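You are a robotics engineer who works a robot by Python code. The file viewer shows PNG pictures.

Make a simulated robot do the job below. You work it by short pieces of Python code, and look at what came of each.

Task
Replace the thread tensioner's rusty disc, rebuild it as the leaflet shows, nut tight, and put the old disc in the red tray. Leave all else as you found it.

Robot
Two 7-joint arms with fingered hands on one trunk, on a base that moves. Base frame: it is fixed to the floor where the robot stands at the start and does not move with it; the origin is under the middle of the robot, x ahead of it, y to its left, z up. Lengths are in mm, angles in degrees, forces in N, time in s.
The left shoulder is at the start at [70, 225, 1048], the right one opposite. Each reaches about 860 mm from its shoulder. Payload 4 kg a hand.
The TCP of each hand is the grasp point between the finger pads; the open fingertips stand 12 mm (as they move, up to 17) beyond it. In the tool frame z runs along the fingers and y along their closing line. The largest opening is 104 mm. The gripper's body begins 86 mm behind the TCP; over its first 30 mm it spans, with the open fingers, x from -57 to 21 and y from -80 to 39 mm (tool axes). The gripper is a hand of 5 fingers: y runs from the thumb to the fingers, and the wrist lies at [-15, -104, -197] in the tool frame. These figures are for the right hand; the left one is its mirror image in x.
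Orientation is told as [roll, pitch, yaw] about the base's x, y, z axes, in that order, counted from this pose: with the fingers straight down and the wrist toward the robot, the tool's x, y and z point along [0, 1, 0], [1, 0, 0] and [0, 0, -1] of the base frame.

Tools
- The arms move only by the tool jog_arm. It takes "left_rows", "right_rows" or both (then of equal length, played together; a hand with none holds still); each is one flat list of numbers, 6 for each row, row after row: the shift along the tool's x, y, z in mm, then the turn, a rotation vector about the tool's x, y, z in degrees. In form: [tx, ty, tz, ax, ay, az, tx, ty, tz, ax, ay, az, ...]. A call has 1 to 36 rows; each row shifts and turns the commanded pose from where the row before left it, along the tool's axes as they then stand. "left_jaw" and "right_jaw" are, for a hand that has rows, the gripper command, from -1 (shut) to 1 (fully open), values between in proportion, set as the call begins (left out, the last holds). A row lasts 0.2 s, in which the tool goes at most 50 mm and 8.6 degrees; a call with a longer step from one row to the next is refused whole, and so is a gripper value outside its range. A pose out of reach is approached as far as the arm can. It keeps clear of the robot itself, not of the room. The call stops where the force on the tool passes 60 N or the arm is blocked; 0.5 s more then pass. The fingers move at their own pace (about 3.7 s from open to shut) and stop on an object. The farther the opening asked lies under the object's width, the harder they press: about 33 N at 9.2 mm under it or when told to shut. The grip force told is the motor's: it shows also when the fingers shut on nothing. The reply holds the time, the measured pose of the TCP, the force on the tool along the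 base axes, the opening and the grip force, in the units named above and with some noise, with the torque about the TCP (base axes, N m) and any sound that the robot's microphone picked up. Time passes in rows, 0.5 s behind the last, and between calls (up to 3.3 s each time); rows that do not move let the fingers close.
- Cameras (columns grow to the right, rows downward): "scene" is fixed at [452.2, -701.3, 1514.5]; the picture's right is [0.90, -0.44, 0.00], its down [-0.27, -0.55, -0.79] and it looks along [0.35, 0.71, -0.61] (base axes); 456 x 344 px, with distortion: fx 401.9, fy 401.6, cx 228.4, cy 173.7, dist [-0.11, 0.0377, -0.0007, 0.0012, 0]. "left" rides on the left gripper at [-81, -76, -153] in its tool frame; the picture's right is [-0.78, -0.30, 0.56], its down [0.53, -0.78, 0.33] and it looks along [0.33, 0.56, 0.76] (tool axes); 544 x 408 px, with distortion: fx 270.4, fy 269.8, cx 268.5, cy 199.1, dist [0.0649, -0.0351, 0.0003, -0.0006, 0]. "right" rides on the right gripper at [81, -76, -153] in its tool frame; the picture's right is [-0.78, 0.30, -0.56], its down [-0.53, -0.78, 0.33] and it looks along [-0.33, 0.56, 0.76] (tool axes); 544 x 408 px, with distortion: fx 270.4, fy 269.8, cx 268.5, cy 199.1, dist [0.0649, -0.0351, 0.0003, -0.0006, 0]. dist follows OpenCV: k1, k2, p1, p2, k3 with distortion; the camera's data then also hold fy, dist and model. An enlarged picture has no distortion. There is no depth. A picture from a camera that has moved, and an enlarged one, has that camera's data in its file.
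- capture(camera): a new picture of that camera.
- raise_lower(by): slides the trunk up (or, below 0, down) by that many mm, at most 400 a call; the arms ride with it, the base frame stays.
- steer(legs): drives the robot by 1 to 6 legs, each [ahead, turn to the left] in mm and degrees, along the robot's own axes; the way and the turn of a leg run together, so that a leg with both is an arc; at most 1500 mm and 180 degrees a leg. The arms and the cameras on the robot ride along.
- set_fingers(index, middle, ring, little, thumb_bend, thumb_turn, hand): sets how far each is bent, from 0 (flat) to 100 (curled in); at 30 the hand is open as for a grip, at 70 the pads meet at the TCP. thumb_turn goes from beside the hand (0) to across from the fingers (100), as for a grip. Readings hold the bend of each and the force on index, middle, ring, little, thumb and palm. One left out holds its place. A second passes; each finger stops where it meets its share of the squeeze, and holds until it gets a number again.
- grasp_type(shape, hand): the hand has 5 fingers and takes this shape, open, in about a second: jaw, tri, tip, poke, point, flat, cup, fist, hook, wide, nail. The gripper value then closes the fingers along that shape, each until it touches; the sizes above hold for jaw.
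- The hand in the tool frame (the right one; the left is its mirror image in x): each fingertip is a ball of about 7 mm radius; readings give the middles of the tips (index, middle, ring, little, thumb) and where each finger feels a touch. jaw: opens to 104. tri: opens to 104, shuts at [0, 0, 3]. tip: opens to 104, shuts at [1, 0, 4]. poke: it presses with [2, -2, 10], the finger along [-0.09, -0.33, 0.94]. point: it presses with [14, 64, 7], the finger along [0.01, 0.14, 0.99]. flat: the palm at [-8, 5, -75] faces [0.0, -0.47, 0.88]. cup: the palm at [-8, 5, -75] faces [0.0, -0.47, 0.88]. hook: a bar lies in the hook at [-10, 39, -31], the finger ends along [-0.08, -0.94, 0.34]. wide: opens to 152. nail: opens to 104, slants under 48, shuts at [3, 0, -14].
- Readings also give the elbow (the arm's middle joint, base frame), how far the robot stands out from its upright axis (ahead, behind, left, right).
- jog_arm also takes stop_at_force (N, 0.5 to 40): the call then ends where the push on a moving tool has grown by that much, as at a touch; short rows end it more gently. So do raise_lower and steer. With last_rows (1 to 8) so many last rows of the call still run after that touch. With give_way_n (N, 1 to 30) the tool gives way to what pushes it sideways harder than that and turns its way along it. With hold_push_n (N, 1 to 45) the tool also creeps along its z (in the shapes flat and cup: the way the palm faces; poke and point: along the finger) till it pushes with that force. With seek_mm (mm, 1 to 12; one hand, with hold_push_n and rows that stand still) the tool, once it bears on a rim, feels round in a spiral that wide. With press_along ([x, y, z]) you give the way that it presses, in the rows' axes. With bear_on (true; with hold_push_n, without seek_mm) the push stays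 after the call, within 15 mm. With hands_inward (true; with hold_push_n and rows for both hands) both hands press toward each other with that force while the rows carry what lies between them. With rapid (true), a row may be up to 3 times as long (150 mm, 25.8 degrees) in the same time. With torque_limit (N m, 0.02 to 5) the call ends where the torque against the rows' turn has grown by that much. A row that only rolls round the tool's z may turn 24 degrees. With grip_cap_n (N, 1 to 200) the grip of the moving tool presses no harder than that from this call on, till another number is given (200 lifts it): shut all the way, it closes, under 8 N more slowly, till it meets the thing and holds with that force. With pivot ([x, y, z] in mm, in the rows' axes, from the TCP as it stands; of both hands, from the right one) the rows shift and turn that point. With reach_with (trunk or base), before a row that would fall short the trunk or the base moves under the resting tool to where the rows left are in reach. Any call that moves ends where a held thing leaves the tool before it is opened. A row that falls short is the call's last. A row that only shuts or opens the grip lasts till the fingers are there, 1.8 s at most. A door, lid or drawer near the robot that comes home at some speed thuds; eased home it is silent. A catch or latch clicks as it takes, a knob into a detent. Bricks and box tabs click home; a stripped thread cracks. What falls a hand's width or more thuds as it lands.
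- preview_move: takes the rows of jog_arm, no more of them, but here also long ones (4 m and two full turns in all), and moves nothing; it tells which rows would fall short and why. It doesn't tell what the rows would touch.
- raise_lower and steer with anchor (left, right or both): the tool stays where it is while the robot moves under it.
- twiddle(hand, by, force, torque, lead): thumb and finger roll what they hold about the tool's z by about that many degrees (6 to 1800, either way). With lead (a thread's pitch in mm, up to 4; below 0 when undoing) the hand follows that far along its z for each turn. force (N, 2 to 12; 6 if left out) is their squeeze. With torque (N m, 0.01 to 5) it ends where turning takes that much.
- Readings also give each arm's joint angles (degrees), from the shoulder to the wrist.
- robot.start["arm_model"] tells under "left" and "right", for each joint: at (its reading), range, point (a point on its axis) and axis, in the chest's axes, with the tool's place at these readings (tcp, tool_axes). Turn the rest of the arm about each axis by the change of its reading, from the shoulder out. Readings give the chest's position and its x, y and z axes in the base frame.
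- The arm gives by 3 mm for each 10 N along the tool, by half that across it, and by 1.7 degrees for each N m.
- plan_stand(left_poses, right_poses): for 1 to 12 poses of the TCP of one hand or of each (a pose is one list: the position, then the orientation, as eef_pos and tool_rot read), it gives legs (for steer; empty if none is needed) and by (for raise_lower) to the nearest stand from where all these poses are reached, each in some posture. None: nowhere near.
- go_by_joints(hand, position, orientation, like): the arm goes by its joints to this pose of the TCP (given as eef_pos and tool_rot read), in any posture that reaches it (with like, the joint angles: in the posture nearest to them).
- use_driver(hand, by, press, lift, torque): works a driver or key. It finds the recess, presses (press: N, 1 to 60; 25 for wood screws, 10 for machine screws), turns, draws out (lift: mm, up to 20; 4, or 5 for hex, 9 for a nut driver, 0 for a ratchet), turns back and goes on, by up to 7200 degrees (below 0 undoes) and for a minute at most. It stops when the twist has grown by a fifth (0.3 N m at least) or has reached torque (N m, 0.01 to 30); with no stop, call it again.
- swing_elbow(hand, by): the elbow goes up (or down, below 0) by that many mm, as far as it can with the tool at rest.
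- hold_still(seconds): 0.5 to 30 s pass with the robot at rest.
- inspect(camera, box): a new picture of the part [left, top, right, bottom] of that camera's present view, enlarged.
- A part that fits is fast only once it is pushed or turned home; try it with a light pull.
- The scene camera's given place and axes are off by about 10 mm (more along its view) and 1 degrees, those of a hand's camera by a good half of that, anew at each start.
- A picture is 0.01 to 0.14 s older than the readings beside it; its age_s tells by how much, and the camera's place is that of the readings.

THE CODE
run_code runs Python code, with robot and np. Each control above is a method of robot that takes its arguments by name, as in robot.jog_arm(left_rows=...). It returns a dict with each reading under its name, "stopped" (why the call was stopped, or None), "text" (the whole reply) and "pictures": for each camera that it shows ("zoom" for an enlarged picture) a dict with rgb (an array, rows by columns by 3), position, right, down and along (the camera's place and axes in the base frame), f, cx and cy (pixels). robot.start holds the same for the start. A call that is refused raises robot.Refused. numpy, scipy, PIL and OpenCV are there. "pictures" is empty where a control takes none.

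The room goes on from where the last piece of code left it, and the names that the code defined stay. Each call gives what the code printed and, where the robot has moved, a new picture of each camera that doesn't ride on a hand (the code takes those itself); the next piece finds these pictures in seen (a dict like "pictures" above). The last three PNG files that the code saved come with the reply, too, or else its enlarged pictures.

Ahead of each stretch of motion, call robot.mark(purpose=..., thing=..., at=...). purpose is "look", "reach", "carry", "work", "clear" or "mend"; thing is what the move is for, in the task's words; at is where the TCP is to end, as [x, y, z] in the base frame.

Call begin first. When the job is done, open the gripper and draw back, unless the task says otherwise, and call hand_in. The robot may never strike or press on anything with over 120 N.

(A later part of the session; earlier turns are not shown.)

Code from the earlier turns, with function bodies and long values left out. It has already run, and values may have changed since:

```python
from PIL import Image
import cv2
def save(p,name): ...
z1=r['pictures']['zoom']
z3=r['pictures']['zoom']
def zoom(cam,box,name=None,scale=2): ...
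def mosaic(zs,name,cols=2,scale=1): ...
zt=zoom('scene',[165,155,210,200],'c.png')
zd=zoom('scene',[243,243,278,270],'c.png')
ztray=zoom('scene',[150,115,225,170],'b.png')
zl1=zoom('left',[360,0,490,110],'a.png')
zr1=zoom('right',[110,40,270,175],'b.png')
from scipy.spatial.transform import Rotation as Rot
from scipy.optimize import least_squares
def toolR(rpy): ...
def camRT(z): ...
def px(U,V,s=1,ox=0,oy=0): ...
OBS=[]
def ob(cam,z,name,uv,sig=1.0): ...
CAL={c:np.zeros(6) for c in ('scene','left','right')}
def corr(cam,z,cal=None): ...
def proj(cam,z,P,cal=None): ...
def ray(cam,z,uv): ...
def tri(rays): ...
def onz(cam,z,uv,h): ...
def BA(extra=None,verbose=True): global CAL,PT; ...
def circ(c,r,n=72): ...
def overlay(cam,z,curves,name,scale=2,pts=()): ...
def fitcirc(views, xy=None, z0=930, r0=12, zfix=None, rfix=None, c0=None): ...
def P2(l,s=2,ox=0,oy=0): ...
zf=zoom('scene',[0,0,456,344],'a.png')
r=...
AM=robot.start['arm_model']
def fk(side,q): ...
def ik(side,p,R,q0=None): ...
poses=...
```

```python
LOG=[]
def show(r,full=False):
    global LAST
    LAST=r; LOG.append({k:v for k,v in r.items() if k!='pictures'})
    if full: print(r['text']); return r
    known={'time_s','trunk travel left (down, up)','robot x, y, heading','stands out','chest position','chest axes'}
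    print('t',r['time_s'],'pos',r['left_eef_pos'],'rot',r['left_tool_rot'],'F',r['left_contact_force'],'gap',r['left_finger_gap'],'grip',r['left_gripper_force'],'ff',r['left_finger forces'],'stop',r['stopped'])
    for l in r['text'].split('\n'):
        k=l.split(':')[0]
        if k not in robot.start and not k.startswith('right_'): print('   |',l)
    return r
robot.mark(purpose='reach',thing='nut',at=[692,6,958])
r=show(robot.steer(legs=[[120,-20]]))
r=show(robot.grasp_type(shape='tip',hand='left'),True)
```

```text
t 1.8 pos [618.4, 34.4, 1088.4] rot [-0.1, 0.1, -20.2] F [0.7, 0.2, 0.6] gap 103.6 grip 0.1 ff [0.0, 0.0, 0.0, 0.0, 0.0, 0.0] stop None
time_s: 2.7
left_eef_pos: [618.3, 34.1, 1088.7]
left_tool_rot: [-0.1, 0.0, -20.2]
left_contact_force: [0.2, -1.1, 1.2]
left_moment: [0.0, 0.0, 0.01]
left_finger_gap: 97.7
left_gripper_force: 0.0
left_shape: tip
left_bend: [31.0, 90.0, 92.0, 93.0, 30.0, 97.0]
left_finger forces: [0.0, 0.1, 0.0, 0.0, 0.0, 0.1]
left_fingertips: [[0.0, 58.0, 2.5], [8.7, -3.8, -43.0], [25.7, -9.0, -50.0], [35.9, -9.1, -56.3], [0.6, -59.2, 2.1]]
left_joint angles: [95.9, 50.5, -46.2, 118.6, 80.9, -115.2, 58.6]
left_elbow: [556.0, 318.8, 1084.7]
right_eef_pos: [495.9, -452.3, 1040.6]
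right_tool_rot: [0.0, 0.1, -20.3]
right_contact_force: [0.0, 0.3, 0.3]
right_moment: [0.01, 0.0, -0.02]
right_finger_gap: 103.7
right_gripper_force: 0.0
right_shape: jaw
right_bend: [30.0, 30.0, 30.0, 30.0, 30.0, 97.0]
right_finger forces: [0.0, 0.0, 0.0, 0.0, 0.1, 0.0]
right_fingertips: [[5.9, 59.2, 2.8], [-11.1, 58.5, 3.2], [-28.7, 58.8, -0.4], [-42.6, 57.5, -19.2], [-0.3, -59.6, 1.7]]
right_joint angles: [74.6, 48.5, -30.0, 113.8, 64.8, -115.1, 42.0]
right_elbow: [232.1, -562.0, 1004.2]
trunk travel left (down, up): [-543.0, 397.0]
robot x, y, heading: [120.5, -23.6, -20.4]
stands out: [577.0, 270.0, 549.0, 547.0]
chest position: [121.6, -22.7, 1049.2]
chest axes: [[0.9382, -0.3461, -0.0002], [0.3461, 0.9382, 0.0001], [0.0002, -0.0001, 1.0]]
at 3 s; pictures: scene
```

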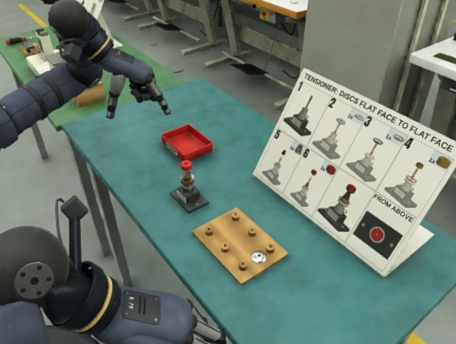

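```python
def cap(cam): return robot.capture(camera=cam)['pictures'][cam]
def rawpx(cam,c,P):
    R,t=corr(cam,c); q=(np.asarray(P,float)-t)@R
    K=np.array([[c['f'],0,c['cx']],[0,c['fy'],c['cy']],[0,0,1]])
    uv,_=cv2.projectPoints(q.reshape(1,3),np.zeros(3),np.zeros(3),K,np.array(c['dist'],float)); return uv.ravel(),q
def look(cam,P,size=60):
    c=cap(cam); uv,q=rawpx(cam,c,P); H,W=c['rgb'].shape[:2]
    h=size*c['f']/q[2]/2; w=h*W/H
    b=[uv[0]-w,uv[1]-h,uv[0]+w,uv[1]+h]
    if not(0<uv[0]<W and 0<uv[1]<H): return None
    b=[max(b[0],0),max(b[1],0),min(b[2],W),min(b[3],H)]
    return zoom(cam,b)
cl=cap('left');cr=cap('right'); mosaic([cl,cr],'a.png',scale=1.4)
ZS=[]
for cam in ('left','right'):
    for n in PT:
        z=look(cam,PT[n],50)
        if z is not None: ZS.append((cam,n,z))
print([(c,n) for c,n,z in ZS])
def crop(cam,z,P,half=60,s=2):
    uv=np.round(proj(cam,z,P)).astype(int); a=np.pad(z['rgb'],((half*3,half*3),(half*3,half*3),(0,0)))
    a=a[uv[1]+2*half:uv[1]+4*half,uv[0]+2*half:uv[0]+4*half]
    return {'rgb':cv2.resize(a,None,fx=s,fy=s,interpolation=cv2.INTER_CUBIC),'o':uv-half}
CR=[crop(c,z,PT[n]) for c,n,z in ZS]
mosaic(CR,'b.png',cols=5)
```

```text
[('left', 'A1'), ('left', 'A2'), ('left', 'A3'), ('left', 'B1'), ('left', 'B2'), ('left', 'B3'), ('left', 'D'), ('left', 'N'), ('left', 'RL'), ('left', 'RR'), ('right', 'B3'), ('right', 'D'), ('right', 'RR')]
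Traceback (most recent call last):
  File "code10", line 25, in <module>
    CR=[crop(c,z,PT[n]) for c,n,z in ZS]
        ~~~~^^^^^^^^^^^
  File "code10", line 24, in crop
    return {'rgb':cv2.resize(a,None,fx=s,fy=s,interpolation=cv2.INTER_CUBIC),'o':uv-half}
                  ~~~~~~~~~~^^^^^^^^^^^^^^^^^^^^^^^^^^^^^^^^^^^^^^^^^^^^^^^^
cv2.error: OpenCV(4.12.0) /io/opencv/modules/imgproc/src/resize.cpp:4208: error: (-215:Assertion failed) !ssize.empty() in function 'resize'
at 17 s; pictures: a.png
```

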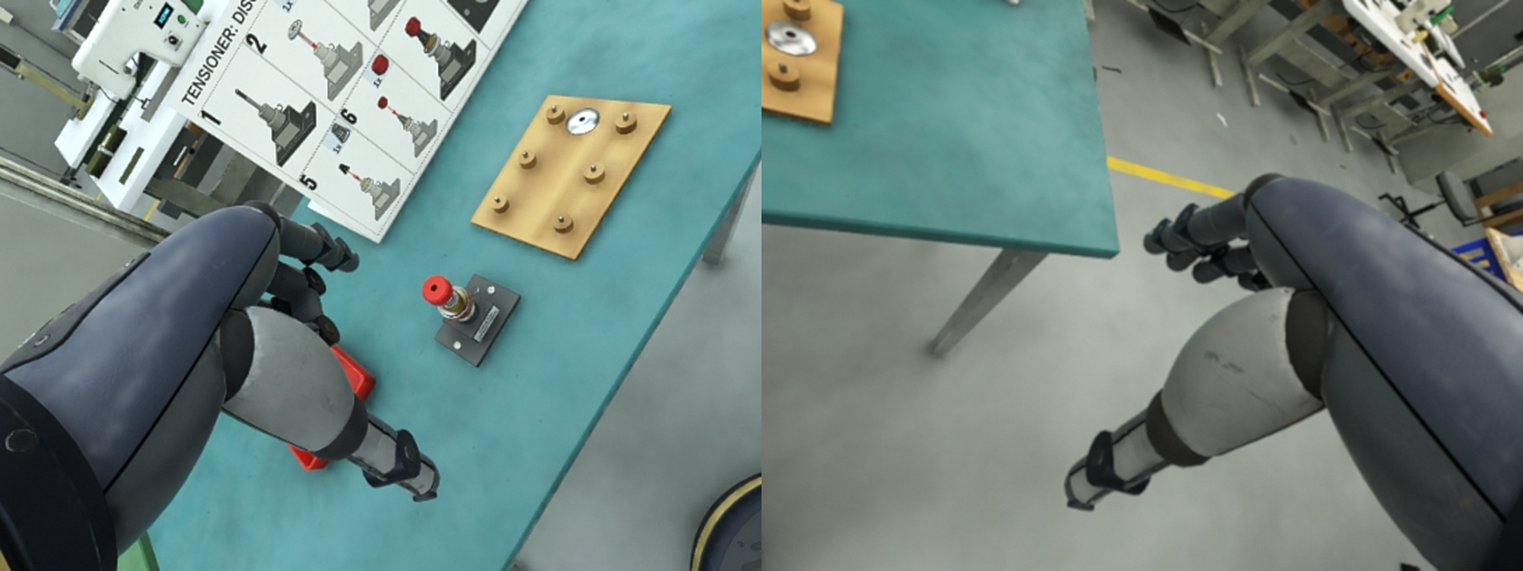

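```python
ZS=ZS[:-1]
CR=[crop(c,z,PT[n]) for c,n,z in ZS]
mosaic(CR,'b.png',cols=5)
for c,n,z in ZS: print(c,n,z['position'],z['along'].tolist(),z['f'])
```

```text
left A1 [ 516.9  -14.  1241.2] [0.6373, 0.1216, -0.761] 3483.3
left A2 [ 516.9  -14.  1241.2] [0.6373, 0.1216, -0.761] 3510.1
left A3 [ 516.9  -14.  1241.2] [0.6373, 0.1216, -0.761] 3537.3
left B1 [ 516.9  -14.  1241.2] [0.6374, 0.1216, -0.761] 3111.2
left B2 [ 516.9  -14.  1241.2] [0.6373, 0.1216, -0.761] 3125.4
left B3 [ 516.9  -14.  1241.2] [0.6374, 0.1216, -0.761] 3147.0
left D [ 516.9  -14.  1241.2] [0.6374, 0.1216, -0.761] 3456.9
left N [ 516.9  -14.  1241.2] [0.6373, 0.1216, -0.761] 2710.7
left RL [ 516.9  -14.  1241.2] [0.6374, 0.1216, -0.761] 3338.8
left RR [ 516.9  -14.  1241.2] [0.6373, 0.1216, -0.761] 3347.0
right B3 [ 453.3 -347.1 1193.2] [0.4047, -0.5062, -0.7616] 2368.4
right D [ 453.3 -347.1 1193.2] [0.4047, -0.5062, -0.7616] 2502.6
at 17 s; pictures: b.png
```

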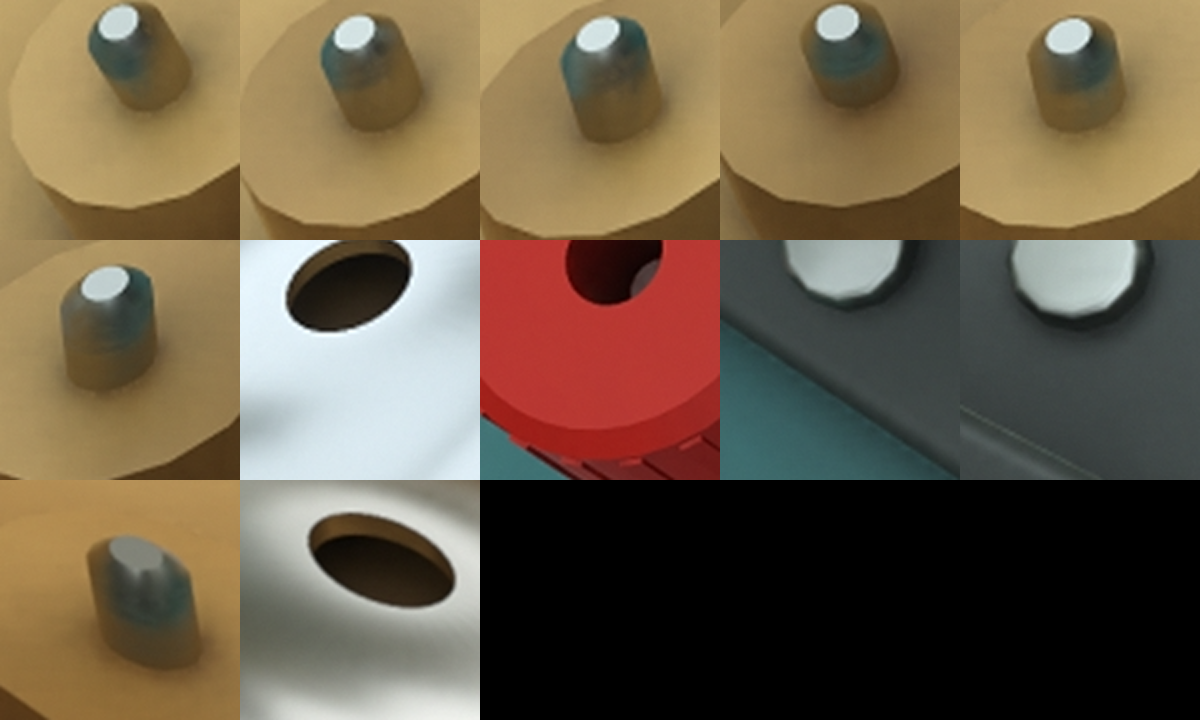

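```python
clicks=[(118,22),(354,33),(598,34),(838,22),(1069,36),(105,284),(349,284),(615,259),(843,246),(1076,259),(136,553),(382,560)]
def addclicks(ZS,CR,clicks,cols=5,cell=240,s=2,sig=1.5):
    for i,((c,n,z),cr,k) in enumerate(zip(ZS,CR,clicks)):
        if k is None: continue
        ob(c,z,n,px(k[0],k[1],s,(i%cols)*cell,(i//cols)*cell)+cr['o'],sig*(2 if n in('RL','RR') else 1))
NOLD=len(OBS)
addclicks(ZS,CR,clicks)
def vkey(o): return (o[0],)+tuple(np.round(o[1]['position']/1.0))
def BA(verbose=True,extra=None):
    global CAL,PT,VN
    names=sorted({o[2] for o in OBS}); cams=['scene','left','right']
    keys=sorted({vkey(o) for o in OBS if o[0]!='scene'})
    P0=[PT[n] if n in PT else tri([ray(o[0],o[1],o[3]) for o in OBS if o[2]==n]) for n in names]
    k0=18+3*len(names)
    x0=np.r_[np.concatenate([CAL[c] for c in cams]),np.ravel(P0),np.zeros(6*len(keys)+3)]
    RT=[camRT(o[1]) for o in OBS]; ki=[keys.index(vkey(o)) if o[0]!='scene' else -1 for o in OBS]
    def un(x): return {c:x[6*i:6*i+6] for i,c in enumerate(cams)},{n:x[18+3*i:21+3*i] for i,n in enumerate(names)}
    def f(x):
        cal,P=un(x); r=[]; b=x[-3:]; V=x[k0:-3].reshape(-1,6)
        CRm={c:Rot.from_rotvec(np.radians(cal[c][3:])).as_matrix() for c in cams}
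        for i,o in enumerate(OBS):
            p=P[o[2]]; R,t=RT[i]
            if ki[i]>=0:
                if i<NOLD: p=p+np.array([b[0]-np.radians(b[2])*p[1],b[1]+np.radians(b[2])*p[0],0])
                v=V[ki[i]]; p=p+v[:3]+np.cross(np.radians(v[3:]),p-t-R[:,2]*186)
            q=(p-t-R@cal[o[0]][:3])@(R@CRm[o[0]])
            r.append((o[1]['f']*q[:2]/q[2]+[o[1]['cx'],o[1]['cy']]-o[3])/o[4])
        r+=[cal['scene']/np.array([6,6,12,.6,.6,.6]),cal['left']/np.array([3.5,3.5,7,.4,.4,.4]),cal['right']/np.array([3.5,3.5,7,.4,.4,.4]),V/np.array([.25,.25,.25,.06,.06,.06]),b/np.array([2,2,.2])]
        zz=np.array([P[n][2] for n in('A1','A2','A3','B1','B2','B3')]); r.append((zz-zz.mean())/.1)
        if extra: r+=extra(cal,P)
        return np.concatenate([np.ravel(a) for a in r])
    s=least_squares(f,x0); CAL,PT=un(s.x); VN=dict(zip(keys,s.x[k0:-3].reshape(-1,6)))
    sd=np.sqrt(np.diag(np.linalg.inv(s.jac.T@s.jac)))
    if verbose:
        print('cost',s.cost,'dof',len(s.fun)-len(x0),'base',s.x[-3:])
        for i,c in enumerate(cams): print(c,CAL[c],sd[6*i:6*i+6])
        for i,n in enumerate(names): print(n,PT[n],sd[18+3*i:21+3*i])
        for i,o in enumerate(OBS):
            e=s.fun[2*i:2*i+2]
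            if np.linalg.norm(e)>2: print('res',i,o[0],o[2],e)
BA()
tcp=np.array(LAST['left_eef_pos']);Rt=toolR(LAST['left_tool_rot']);tips=[tcp+Rt@np.array(LAST['left_fingertips'][i]) for i in (0,4)]
def sph(cam,z,c,r=7):
    R,t=corr(cam,z); d=(c-t)/np.linalg.norm(c-t); a=np.cross(d,[0,0,1.]);a/=np.linalg.norm(a);b=np.cross(d,a);th=np.linspace(0,2*np.pi,60)
    return c+r*(np.outer(np.cos(th),a)+np.outer(np.sin(th),b))
V=[(cam,look(cam,t,50),t) for cam in('scene','left') for t in tips]
mosaic([overlay(cam,z,[sph(cam,z,t)],None,1.3) for cam,z,t in V],'a.png')
```

```text
cost 11.471804173918548 dof 52 base [-0.55  1.1   0.02]
scene [ 0.46 -1.73  9.66 -0.85  0.2   0.13] [4.22 4.12 5.88 0.23 0.27 0.21]
left [-3.04  0.34 -4.71  0.02  0.41 -0.55] [2.94 2.74 4.04 0.2  0.21 0.2 ]
right [ 1.29  3.91  9.95 -0.16  0.29 -0.04] [2.7  2.53 4.06 0.25 0.24 0.22]
A1 [ 763.93 -117.56  872.61] [4.9  2.96 5.59]
A2 [ 774.79 -175.86  872.63] [4.94 2.86 5.59]
A3 [ 785.57 -234.25  872.64] [5.   2.89 5.59]
B1 [ 691.04 -131.14  872.61] [4.27 2.79 5.59]
B2 [ 701.91 -189.57  872.62] [4.31 2.71 5.58]
B3 [ 712.86 -247.97  872.6 ] [4.35 2.75 5.58]
D [ 755.85 -239.12  858.88] [4.75 2.84 5.72]
N [696.59   1.05 956.16] [4.38 3.35 4.94]
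RL [689.73  36.23 855.43] [4.47 3.64 5.73]
RR [703.04 -34.43 855.44] [4.49 3.23 5.75]
at 21 s; pictures: a.png
```

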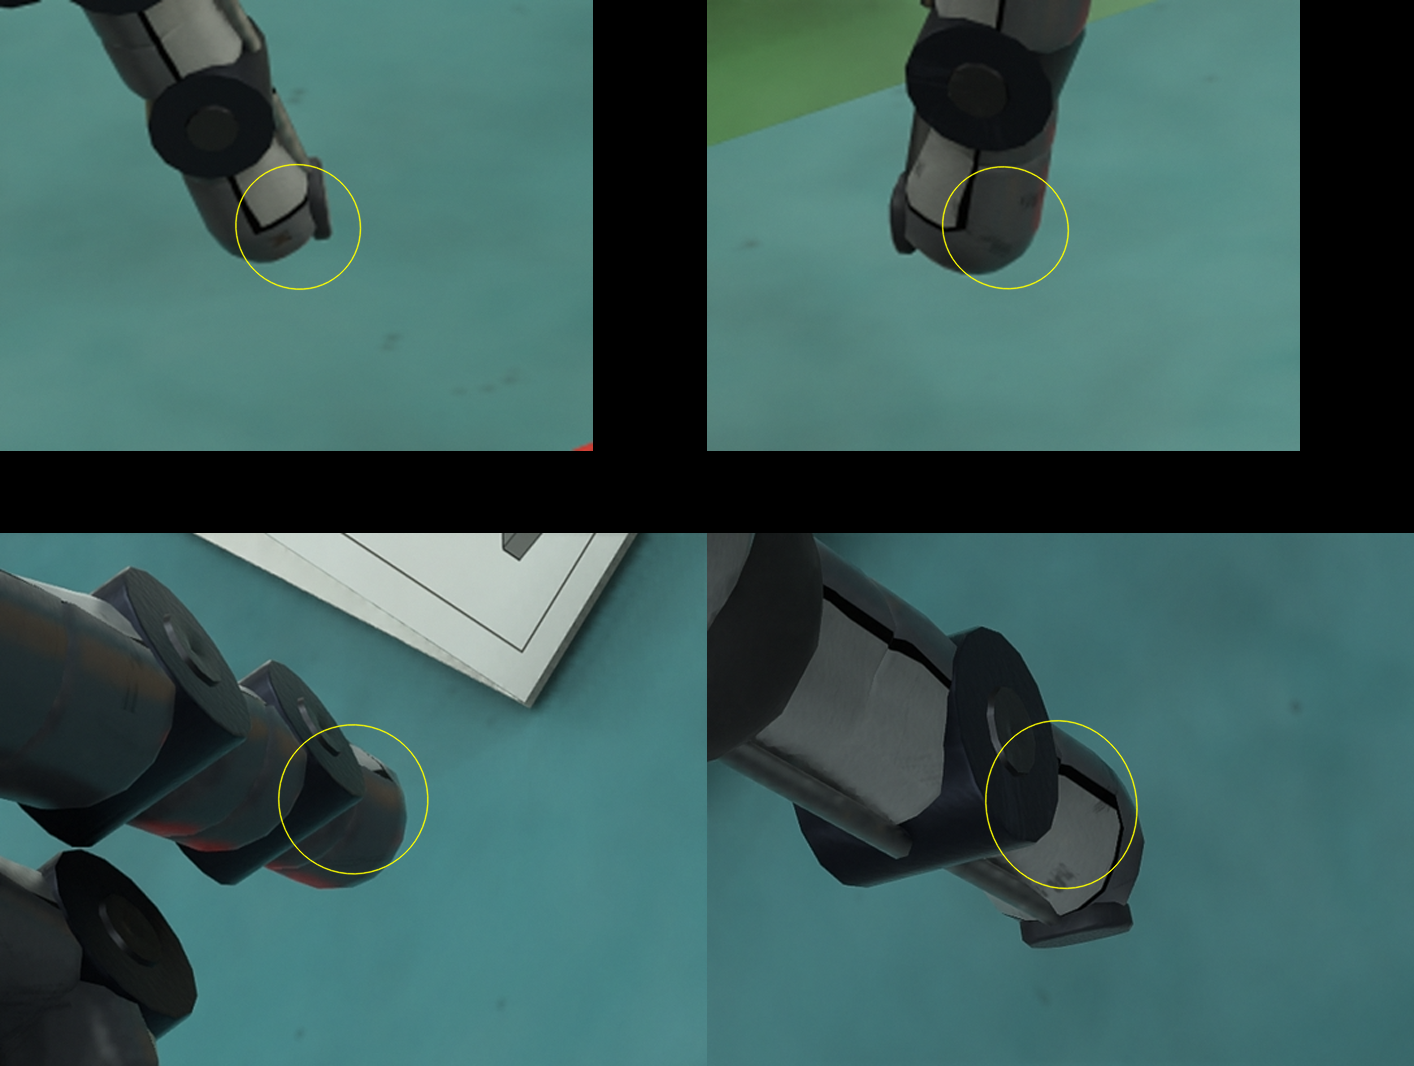

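```python
KN=[]
for (cam,z,t),k in zip(V,[px(262,205,1.3),px(972,210,1.3,707),px(332,816,1.3,0,533),px(1066,835,1.3,707,533)]): KN.append((cam,z,t,k,0.8))
def extra(cal,P):
    return [(proj(cam,z,t,cal)-k)/z['f']*np.linalg.norm(t-z['position'])/s for cam,z,t,k,s in KN]
BA(extra=extra)
def rows_for(way,p0,Ra,step=40,astep=7,ease=True):
    # way: list of (pos, rpy or matrix)
    Ps=[np.array(p0,float)]+[np.array(w[0],float) for w in way]
    Rs=[Ra]+[toolR(w[1]) if np.ndim(w[1])==1 else w[1] for w in way]
    rows=[]
    for i in range(len(way)):
        d=Ps[i+1]-Ps[i]; rv=Rot.from_matrix(Rs[i].T@Rs[i+1]).as_rotvec()
        st=way[i][2] if len(way[i])>2 else step
        n=max(1,int(np.ceil(np.linalg.norm(d)/st)),int(np.ceil(np.degrees(np.linalg.norm(rv))/astep)))
        for k in range(n):
            Rk=Rs[i]@Rot.from_rotvec(rv*k/n).as_matrix(); rows.append(np.r_[Rk.T@d/n,np.degrees(rv)/n])
    return rows
def pose(): return np.array(LAST['left_eef_pos'],float),toolR(LAST['left_tool_rot'])
def move(way,jaw=None,still=0,start=None,**kw):
    global CMD
    p0,Ra=start if start is not None else pose()
    rows=rows_for(way,p0,Ra)+[np.zeros(6)]*still
    if jaw is not None: kw['left_jaw']=float(jaw)
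    r=robot.jog_arm(left_rows=[float(v) for v in np.ravel(rows)],**kw)
    w=way[-1]; CMD=(np.array(w[0],float),toolR(w[1]) if np.ndim(w[1])==1 else w[1])
    show(r); print('   err',np.array(r['left_eef_pos'])-CMD[0],'tips',r['left_fingertips'][0],r['left_fingertips'][4],'chest',r['chest position'][2])
    return r
def J(w): return w/52-1
```

```text
cost 13.270866825085314 dof 60 base [-0.6   0.96  0.03]
scene [ 2.08  0.06  8.92 -0.92  0.33  0.3 ] [3.41 3.14 4.44 0.21 0.23 0.17]
left [-2.57 -0.75 -1.17  0.13  0.49 -0.4 ] [0.82 0.94 1.19 0.18 0.19 0.16]
right [ 1.26  4.02 13.25 -0.29  0.35  0.09] [2.13 1.96 1.57 0.24 0.23 0.19]
A1 [ 766.81 -119.58  868.94] [1.65 1.15 1.93]
A2 [ 777.49 -178.08  868.95] [1.76 1.3  1.93]
A3 [ 788.09 -236.7   868.96] [1.9  1.51 1.93]
B1 [ 693.66 -132.92  868.94] [1.33 1.07 1.93]
B2 [ 704.35 -191.57  868.94] [1.45 1.25 1.93]
B3 [ 715.13 -250.18  868.93] [1.58 1.47 1.93]
D [ 758.26 -241.46  855.16] [1.79 1.51 2.04]
N [699.75  -0.35 952.69] [1.02 0.89 1.38]
RL [692.95  34.94 851.69] [1.3  1.07 2.05]
RR [706.03 -35.98 851.7 ] [1.33 1.02 1.98]
at 21 s; pictures: none, as the robot has not moved
```

```python
YAW=[0,0,-20]
N=PT['N'].copy()
robot.mark(purpose='reach',thing='nut',at=[float(N[0]),float(N[1]),950])
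r=move([([N[0]-8,N[1]+3,1010],YAW,30),([N[0],N[1],973],YAW,14)],jaw=J(46),still=2)
def tipsW():
    p,R=pose(); return [p+R@np.array(LAST['left_fingertips'][i]) for i in (0,4)]
def both(P,size=70,curves=(),name='a.png',tips=False,scale=1.6,pts=()):
    global zS,zL
    zS=look('scene',P,size); zL=look('left',P,size); o=[]
    for cam,z in(('scene',zS),('left',zL)):
        o.append(overlay(cam,z,list(curves)+([sph(cam,z,t) for t in tipsW()] if tips else []),None,scale,pts))
    mosaic(o,name); print('offset of 2nd',o[1]['rgb'].shape[1])
both(N+[0,0,3],70,[circ(N,3.25)],tips=True)
ZS=[('left',n,look('left',PT[n],50)) for n in ('A1','A2','B1','B2','N','RR')]
ZS=[a for a in ZS if a[2] is not None]; print([a[1] for a in ZS])
CR=[crop(c,z,PT[n]) for c,n,z in ZS]; mosaic(CR,'b.png',cols=5)
save(cap('left'),'c.png')
```

```text
t 23.1 pos [699.8, 1.0, 972.5] rot [0.0, 0.0, -20.3] F [0.7, -0.6, 0.2] gap 45.6 grip 0.0 ff [0.0, 0.0, 0.0, 0.0, 0.0, 0.0] stop None
   | left_mean force: [0.15, -0.31, -0.27]
   | left joints allow a turn about the tool's z of: [200.0, -140.0]
   err [ 0.05  1.35 -0.5 ] tips [0.3, 30.1, 3.8] [0.0, -31.3, 3.3] chest 1049.3
offset of 2nd 870
['A1', 'A2', 'B1', 'B2', 'N', 'RR']
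at 23 s; pictures: scene, a.png, b.png, c.png
```

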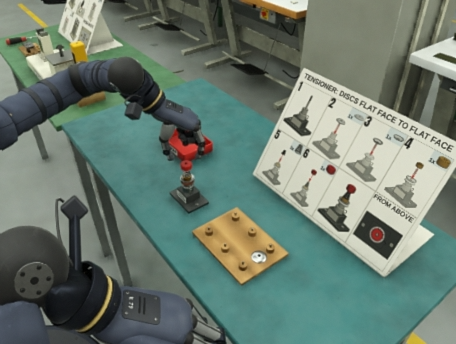

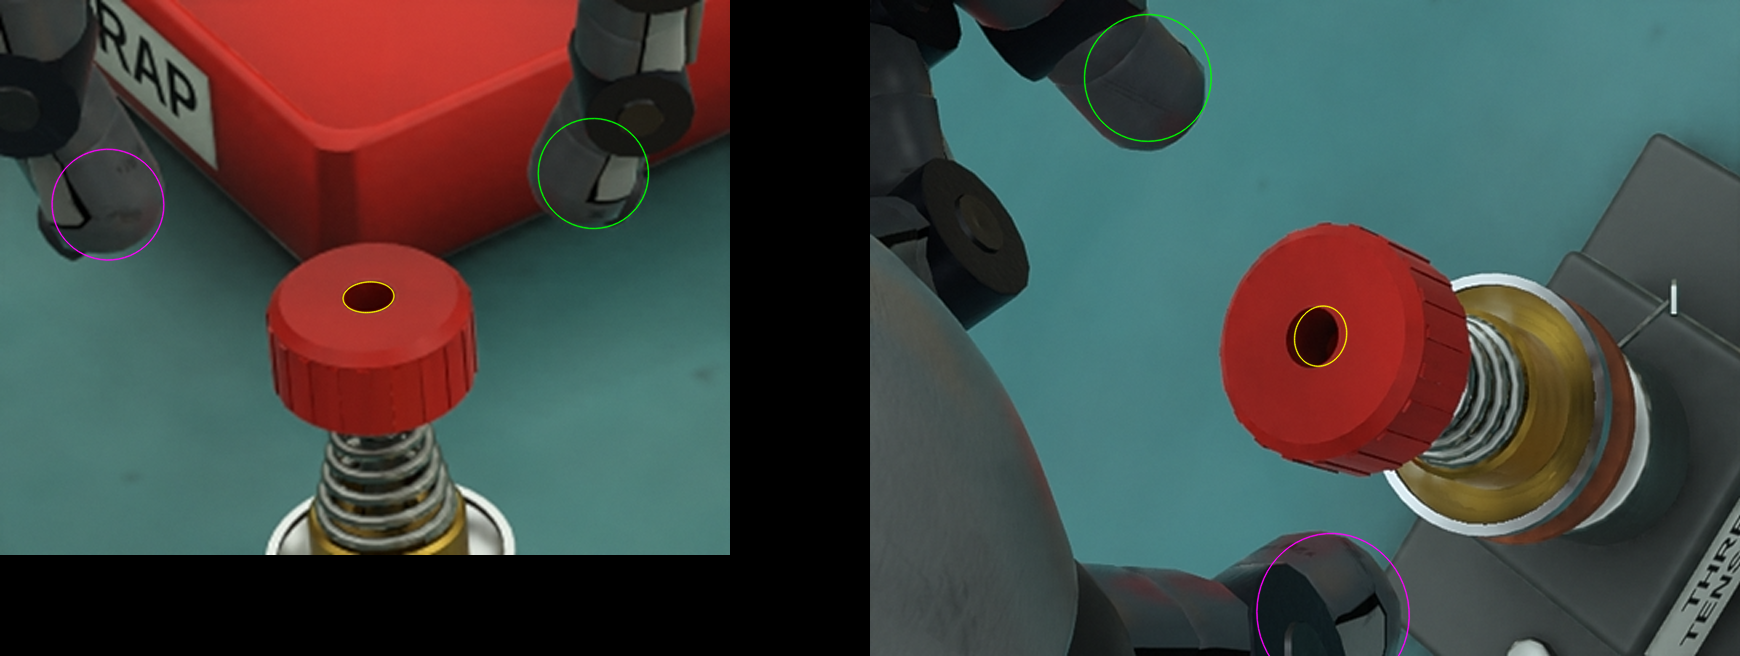

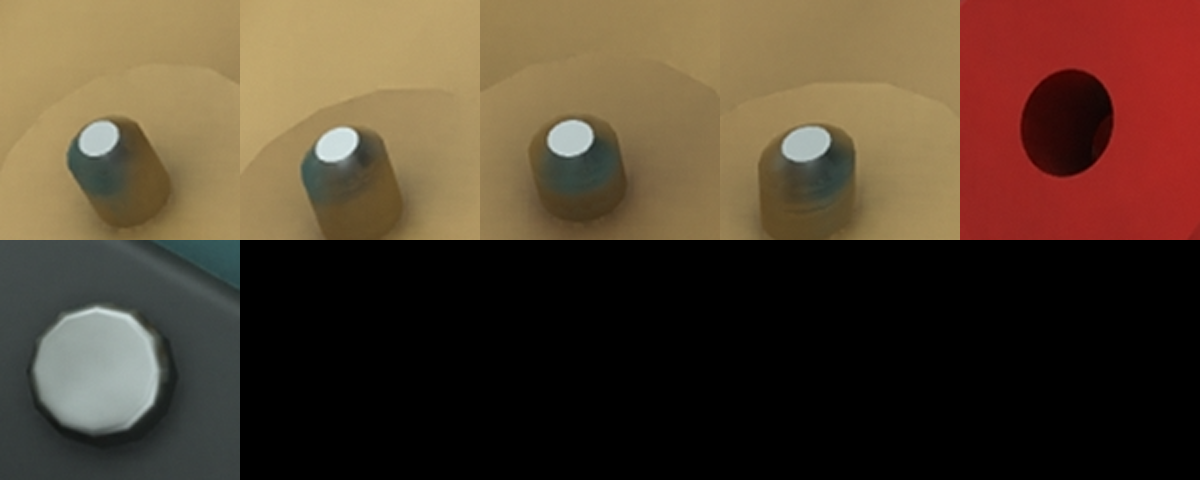

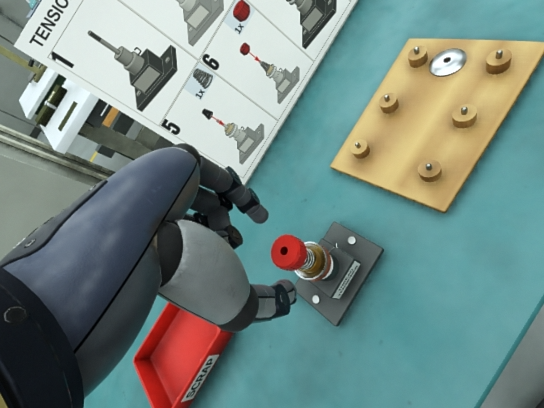

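```python
addclicks(ZS,CR,[(98.5,138),(337,144),(570,138),(806,143),(1067,123),(97,371)])
ob('scene',zS,'N',px(368,297,1.6))
tw=tipsW()
KN+= [('scene',zS,tw[1],px(103,195,1.6),.7),('scene',zS,tw[0],px(584,169,1.6),.7),('left',zL,tw[0],px(1145,88,1.6,870),.7)]
ZS=[('scene',n,look('scene',PT[n],70)) for n in ('A1','A2','A3','B1','B2','B3','D','RR')]+[('left',n,look('left',PT[n],60)) for n in ('A3','B3','D')]
CR=[crop(c,z,PT[n]) for c,n,z in ZS]; mosaic(CR,'b.png',cols=5)
zS0=look('scene',N+[0,0,-25],90); zL0=zL
```

```text
at 23 s; pictures: b.png
```

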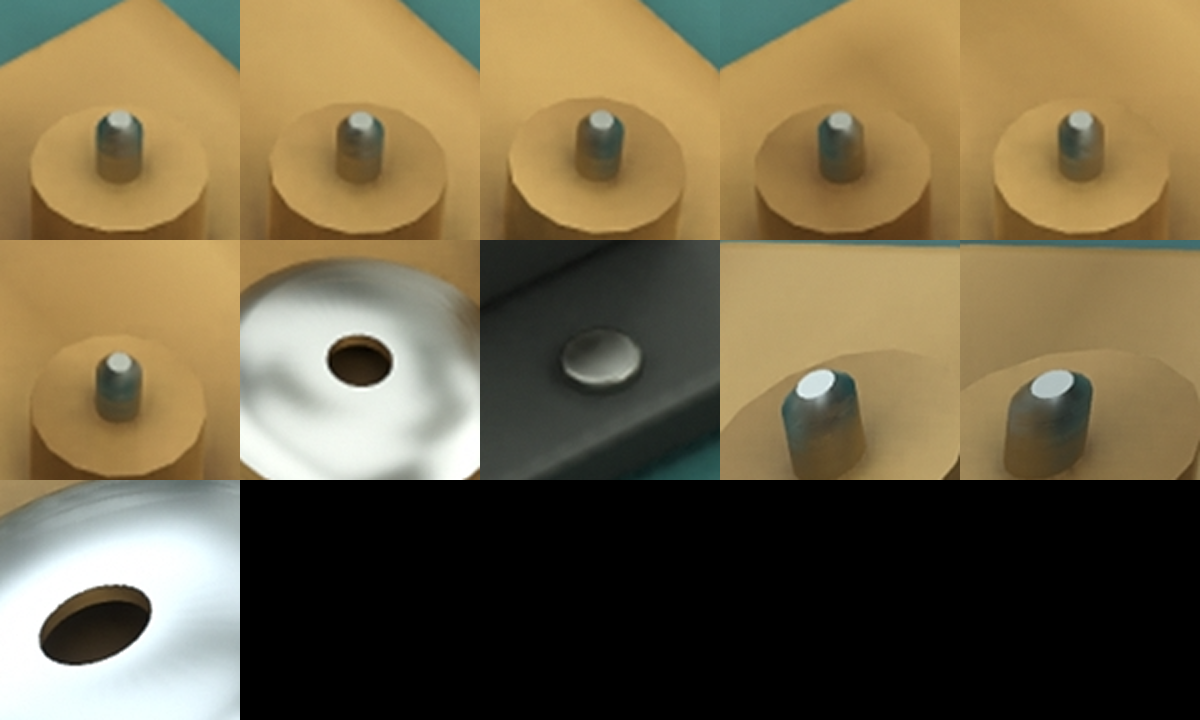

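```python
addclicks(ZS,CR,[(119.5,119.5),(360,120.5),(601.5,120.5),(840,121),(1080,120.5),(118.5,362.5),(360,360.5),(601,356),(815.5,384),(1052.5,384),(95.5,624.5)],sig=1)
BA(extra=extra)
N=PT['N'].copy()
def refit():
    print('upper disc rim',fitcirc([('scene',zt,P2([(344,355),(365,314),(358,387),(400,413),(450,419),(500,408),(545,376),(560,340),(540,304)])),('left',zl1,P2([(335,350),(345,317),(350,384),(390,394),(440,383),(490,349),(520,310),(527,280),(510,253),(480,245)]))][:1],xy=N[:2],z0=905))
    print('rusty bottom',fitcirc([('scene',zt,P2([(350,410),(370,442),(410,462),(455,466),(505,455),(545,428),(563,392)]))],xy=N[:2],z0=900))
    print('nut bottom',fitcirc([('scene',zt,P2([(352,200),(375,229),(410,243),(445,245),(485,235),(520,205)]))],xy=N[:2],z0=940))
    print('spacer top',fitcirc([('scene',zt,P2([(383,320),(400,345),(450,358),(495,346),(517,315)]))],xy=N[:2],z0=915))
    print('collar top',fitcirc([('scene',zt,P2([(374,465),(395,500),(460,518),(520,502),(551,460)]))],xy=N[:2],z0=890))
refit()
def AX(h): return np.array([N[0],N[1],h])
t0=N[2]
overlay('scene',zS0,[circ(AX(t0),3.25),circ(AX(t0-1.3),13),circ(AX(t0-12.3),13),circ(AX(t0-35.8),10),circ(AX(t0-42.3),16.5),circ(AX(t0-52),16.5),circ(AX(t0-64.6),13.7)],'a.png',3)
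```

```text
cost 20.83657115719389 dof 102 base [ 0.44  0.65 -0.  ]
scene [ 3.59 -1.54  5.15 -1.04  0.32  0.17] [3.01 2.42 2.41 0.15 0.19 0.12]
left [-1.54 -1.89 -2.39 -0.05  0.25 -0.45] [0.56 0.65 0.87 0.12 0.12 0.14]
right [ 2.34  4.3  14.5  -0.21  0.32  0.05] [1.88 1.7  1.29 0.22 0.2  0.18]
A1 [ 768.86 -119.22  866.74] [0.77 0.66 0.94]
A2 [ 779.72 -178.06  866.75] [0.87 0.73 0.94]
A3 [ 790.64 -236.94  866.73] [1.   0.82 0.95]
B1 [ 695.22 -132.89  866.73] [0.66 0.64 0.94]
B2 [ 706.09 -191.8   866.75] [0.78 0.72 0.94]
B3 [ 717.04 -250.66  866.71] [0.91 0.82 0.95]
D [ 760.54 -241.78  852.73] [0.96 0.82 1.  ]
N [700.88   0.15 951.27] [0.48 0.59 0.72]
RL [694.01  35.97 849.69] [0.73 0.68 1.11]
RR [707.49 -35.25 849.48] [0.63 0.63 1.  ]
upper disc rim (array([700.88,   0.15, 908.26]), np.float64(16.598877224892945), np.float64(0.2200817456818692))
rusty bottom (array([700.88,   0.15, 898.6 ]), np.float64(16.45306664949383), np.float64(0.1414985348114999))
nut bottom (array([700.88,   0.15, 938.97]), np.float64(12.92209784210837), np.float64(0.1696559181048281))
spacer top (array([700.88,   0.15, 914.76]), np.float64(10.19807584391777), np.float64(0.2826289389744745))
collar top (array([700.88,   0.15, 885.56]), np.float64(13.734606045799126), np.float64(0.32658806272438884))
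at 23 s; pictures: a.png
```

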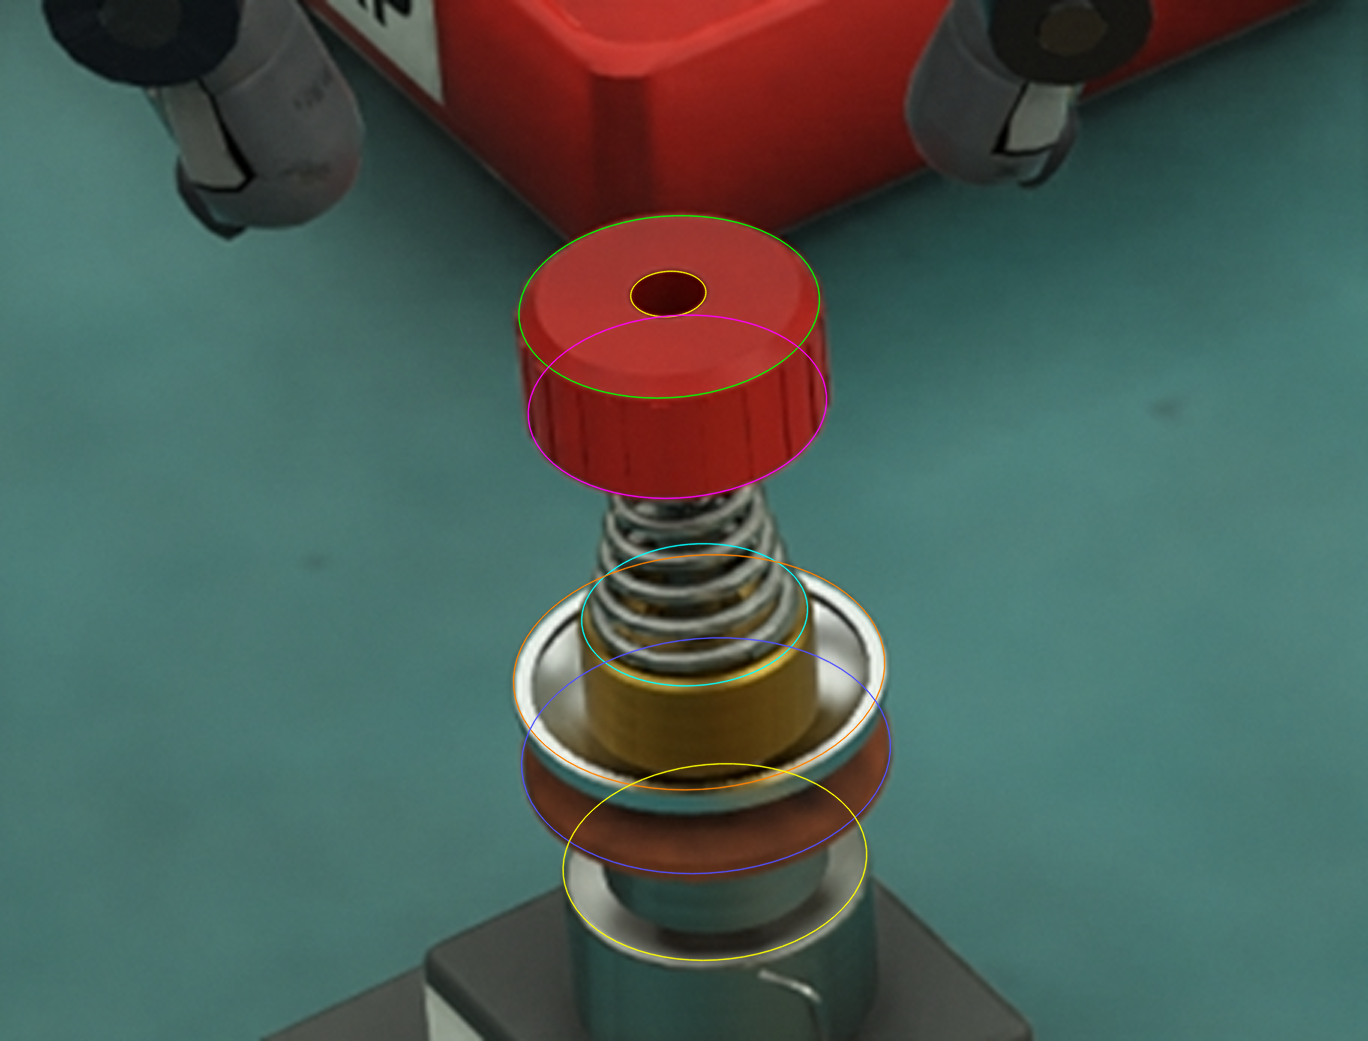

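```python
robot.mark(purpose='reach',thing='nut',at=AX(949).tolist())
r=move([(AX(949),YAW,9)],jaw=J(35),still=1)
both(AX(945),70,[circ(N,3.25)],tips=True,name='a.png')
assert np.linalg.norm(pose()[0]-AX(949))<1.8
robot.mark(purpose='work',thing='nut',at=AX(955).tolist())
r=show(robot.twiddle(hand='left',by=-360,force=8,lead=-1.0))
both(AX(945),70,[circ(N,3.25)],tips=True,name='b.png')
```

```text
t 24.2 pos [701.6, 0.6, 950.4] rot [0.1, -0.1, -19.8] F [0.1, -0.1, 0.3] gap 33.4 grip 0.0 ff [0.0, 0.0, 0.0, 0.1, 0.0, 0.0] stop None
   | left joints allow a turn about the tool's z of: [200.0, -140.0]
   err [0.72 0.45 1.4 ] tips [-0.7, 24.0, 4.2] [-0.5, -25.3, 2.9] chest 1049.3
offset of 2nd 870
t 57.3 pos [701.6, -0.8, 950.4] rot [-0.3, 0.2, -19.7] F [-0.1, 0.3, -0.4] gap 27.4 grip 0.1 ff [0.1, 0.0, 0.0, 0.0, 0.1, 0.0] stop None
   | left_mean force: [-0.15, -0.12, -0.14]
   | fingers rolled: -360.0
   | strokes: 4
offset of 2nd 870
at 57 s; pictures: scene, a.png, b.png
```

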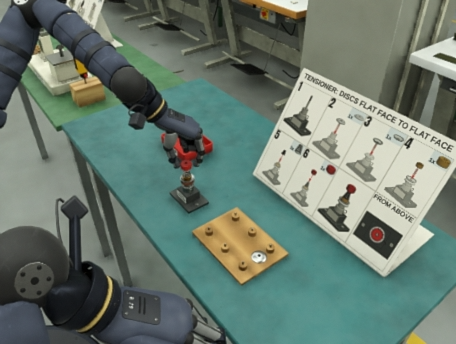

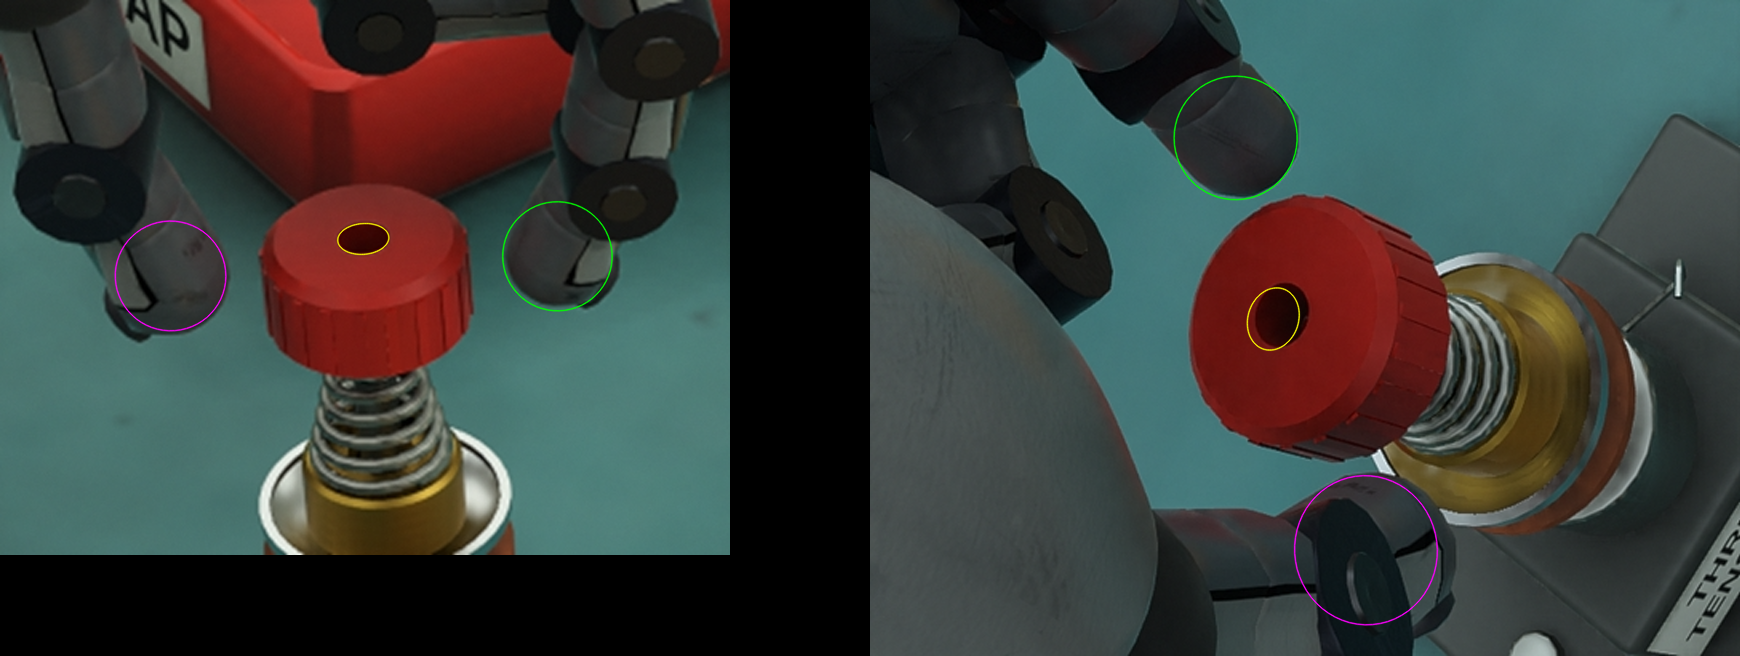

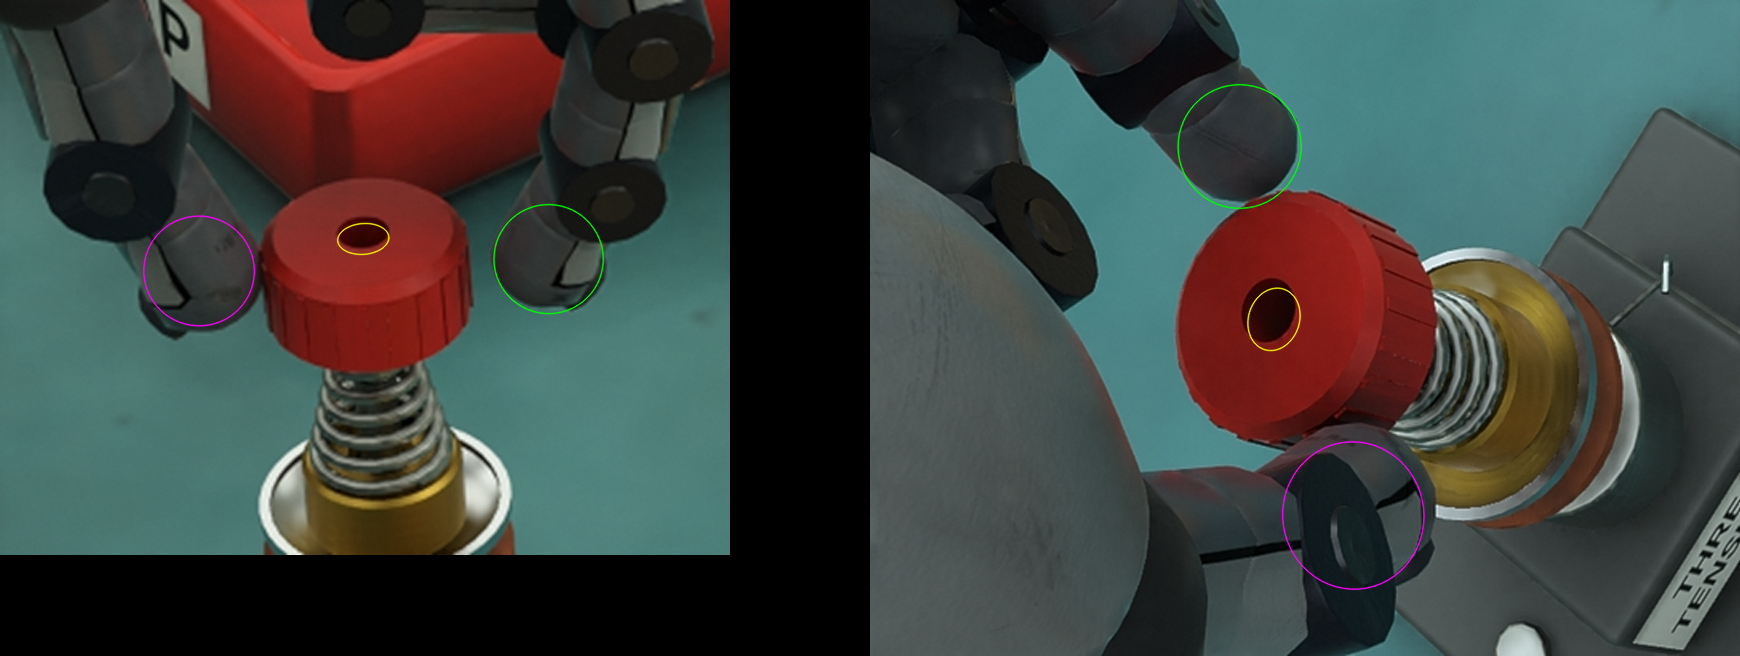

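```python
from scipy import ndimage as ndi
def darkhole(cam,z,P,rad=7):
    a=z['rgb'][...,0].astype(float); uv=proj(cam,z,P); R,t=corr(cam,z); k=z['f']/((P-t)@R[:,2])
    yy,xx=np.mgrid[:a.shape[0],:a.shape[1]]; m=(xx-uv[0])**2+(yy-uv[1])**2<(rad*k)**2
    th=(np.percentile(a[m],70)+np.percentile(a[m],8))/2+8
    lab,n=ndi.label((a<th)&m); best=max(range(1,n+1),key=lambda i:(lab==i).sum()); b=ndi.binary_fill_holes(lab==best)
    return np.array([xx[b].mean(),yy[b].mean()])
def onaxis(cam,z,uv,xy=None):
    xy=N[:2] if xy is None else np.array(xy[:2]); t,d=ray(cam,z,uv); s=((xy-t[:2])@d[:2])/(d[:2]@d[:2]); return t+s*d
print('start',onaxis('scene',zS0,darkhole('scene',zS0,N)),'now',onaxis('scene',zS,darkhole('scene',zS,N)))
r=show(robot.twiddle(hand='left',by=-1800,force=6,lead=-1.0))
both(pose()[0]+[0,0,-6],70,[circ(N,3.25)],tips=True,name='b.png')
print('now',onaxis('scene',zS,darkhole('scene',zS,pose()[0]+[0,0,2])))
```

```text
start [700.89   0.15 951.29] now [700.93   0.13 952.33]
t 126.0 pos [701.7, 0.2, 954.9] rot [-0.1, 0.1, 100.9] F [-0.6, -0.7, -0.3] gap 27.7 grip 0.1 ff [0.0, 0.0, 0.0, 0.0, 0.0, 0.0] stop None
   | left_mean force: [-0.14, 0.23, -0.31]
   | fingers rolled: -1020.0
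   | strokes: 7
offset of 2nd 870
now [700.92   0.13 955.08]
at 126 s; pictures: scene, b.png
```

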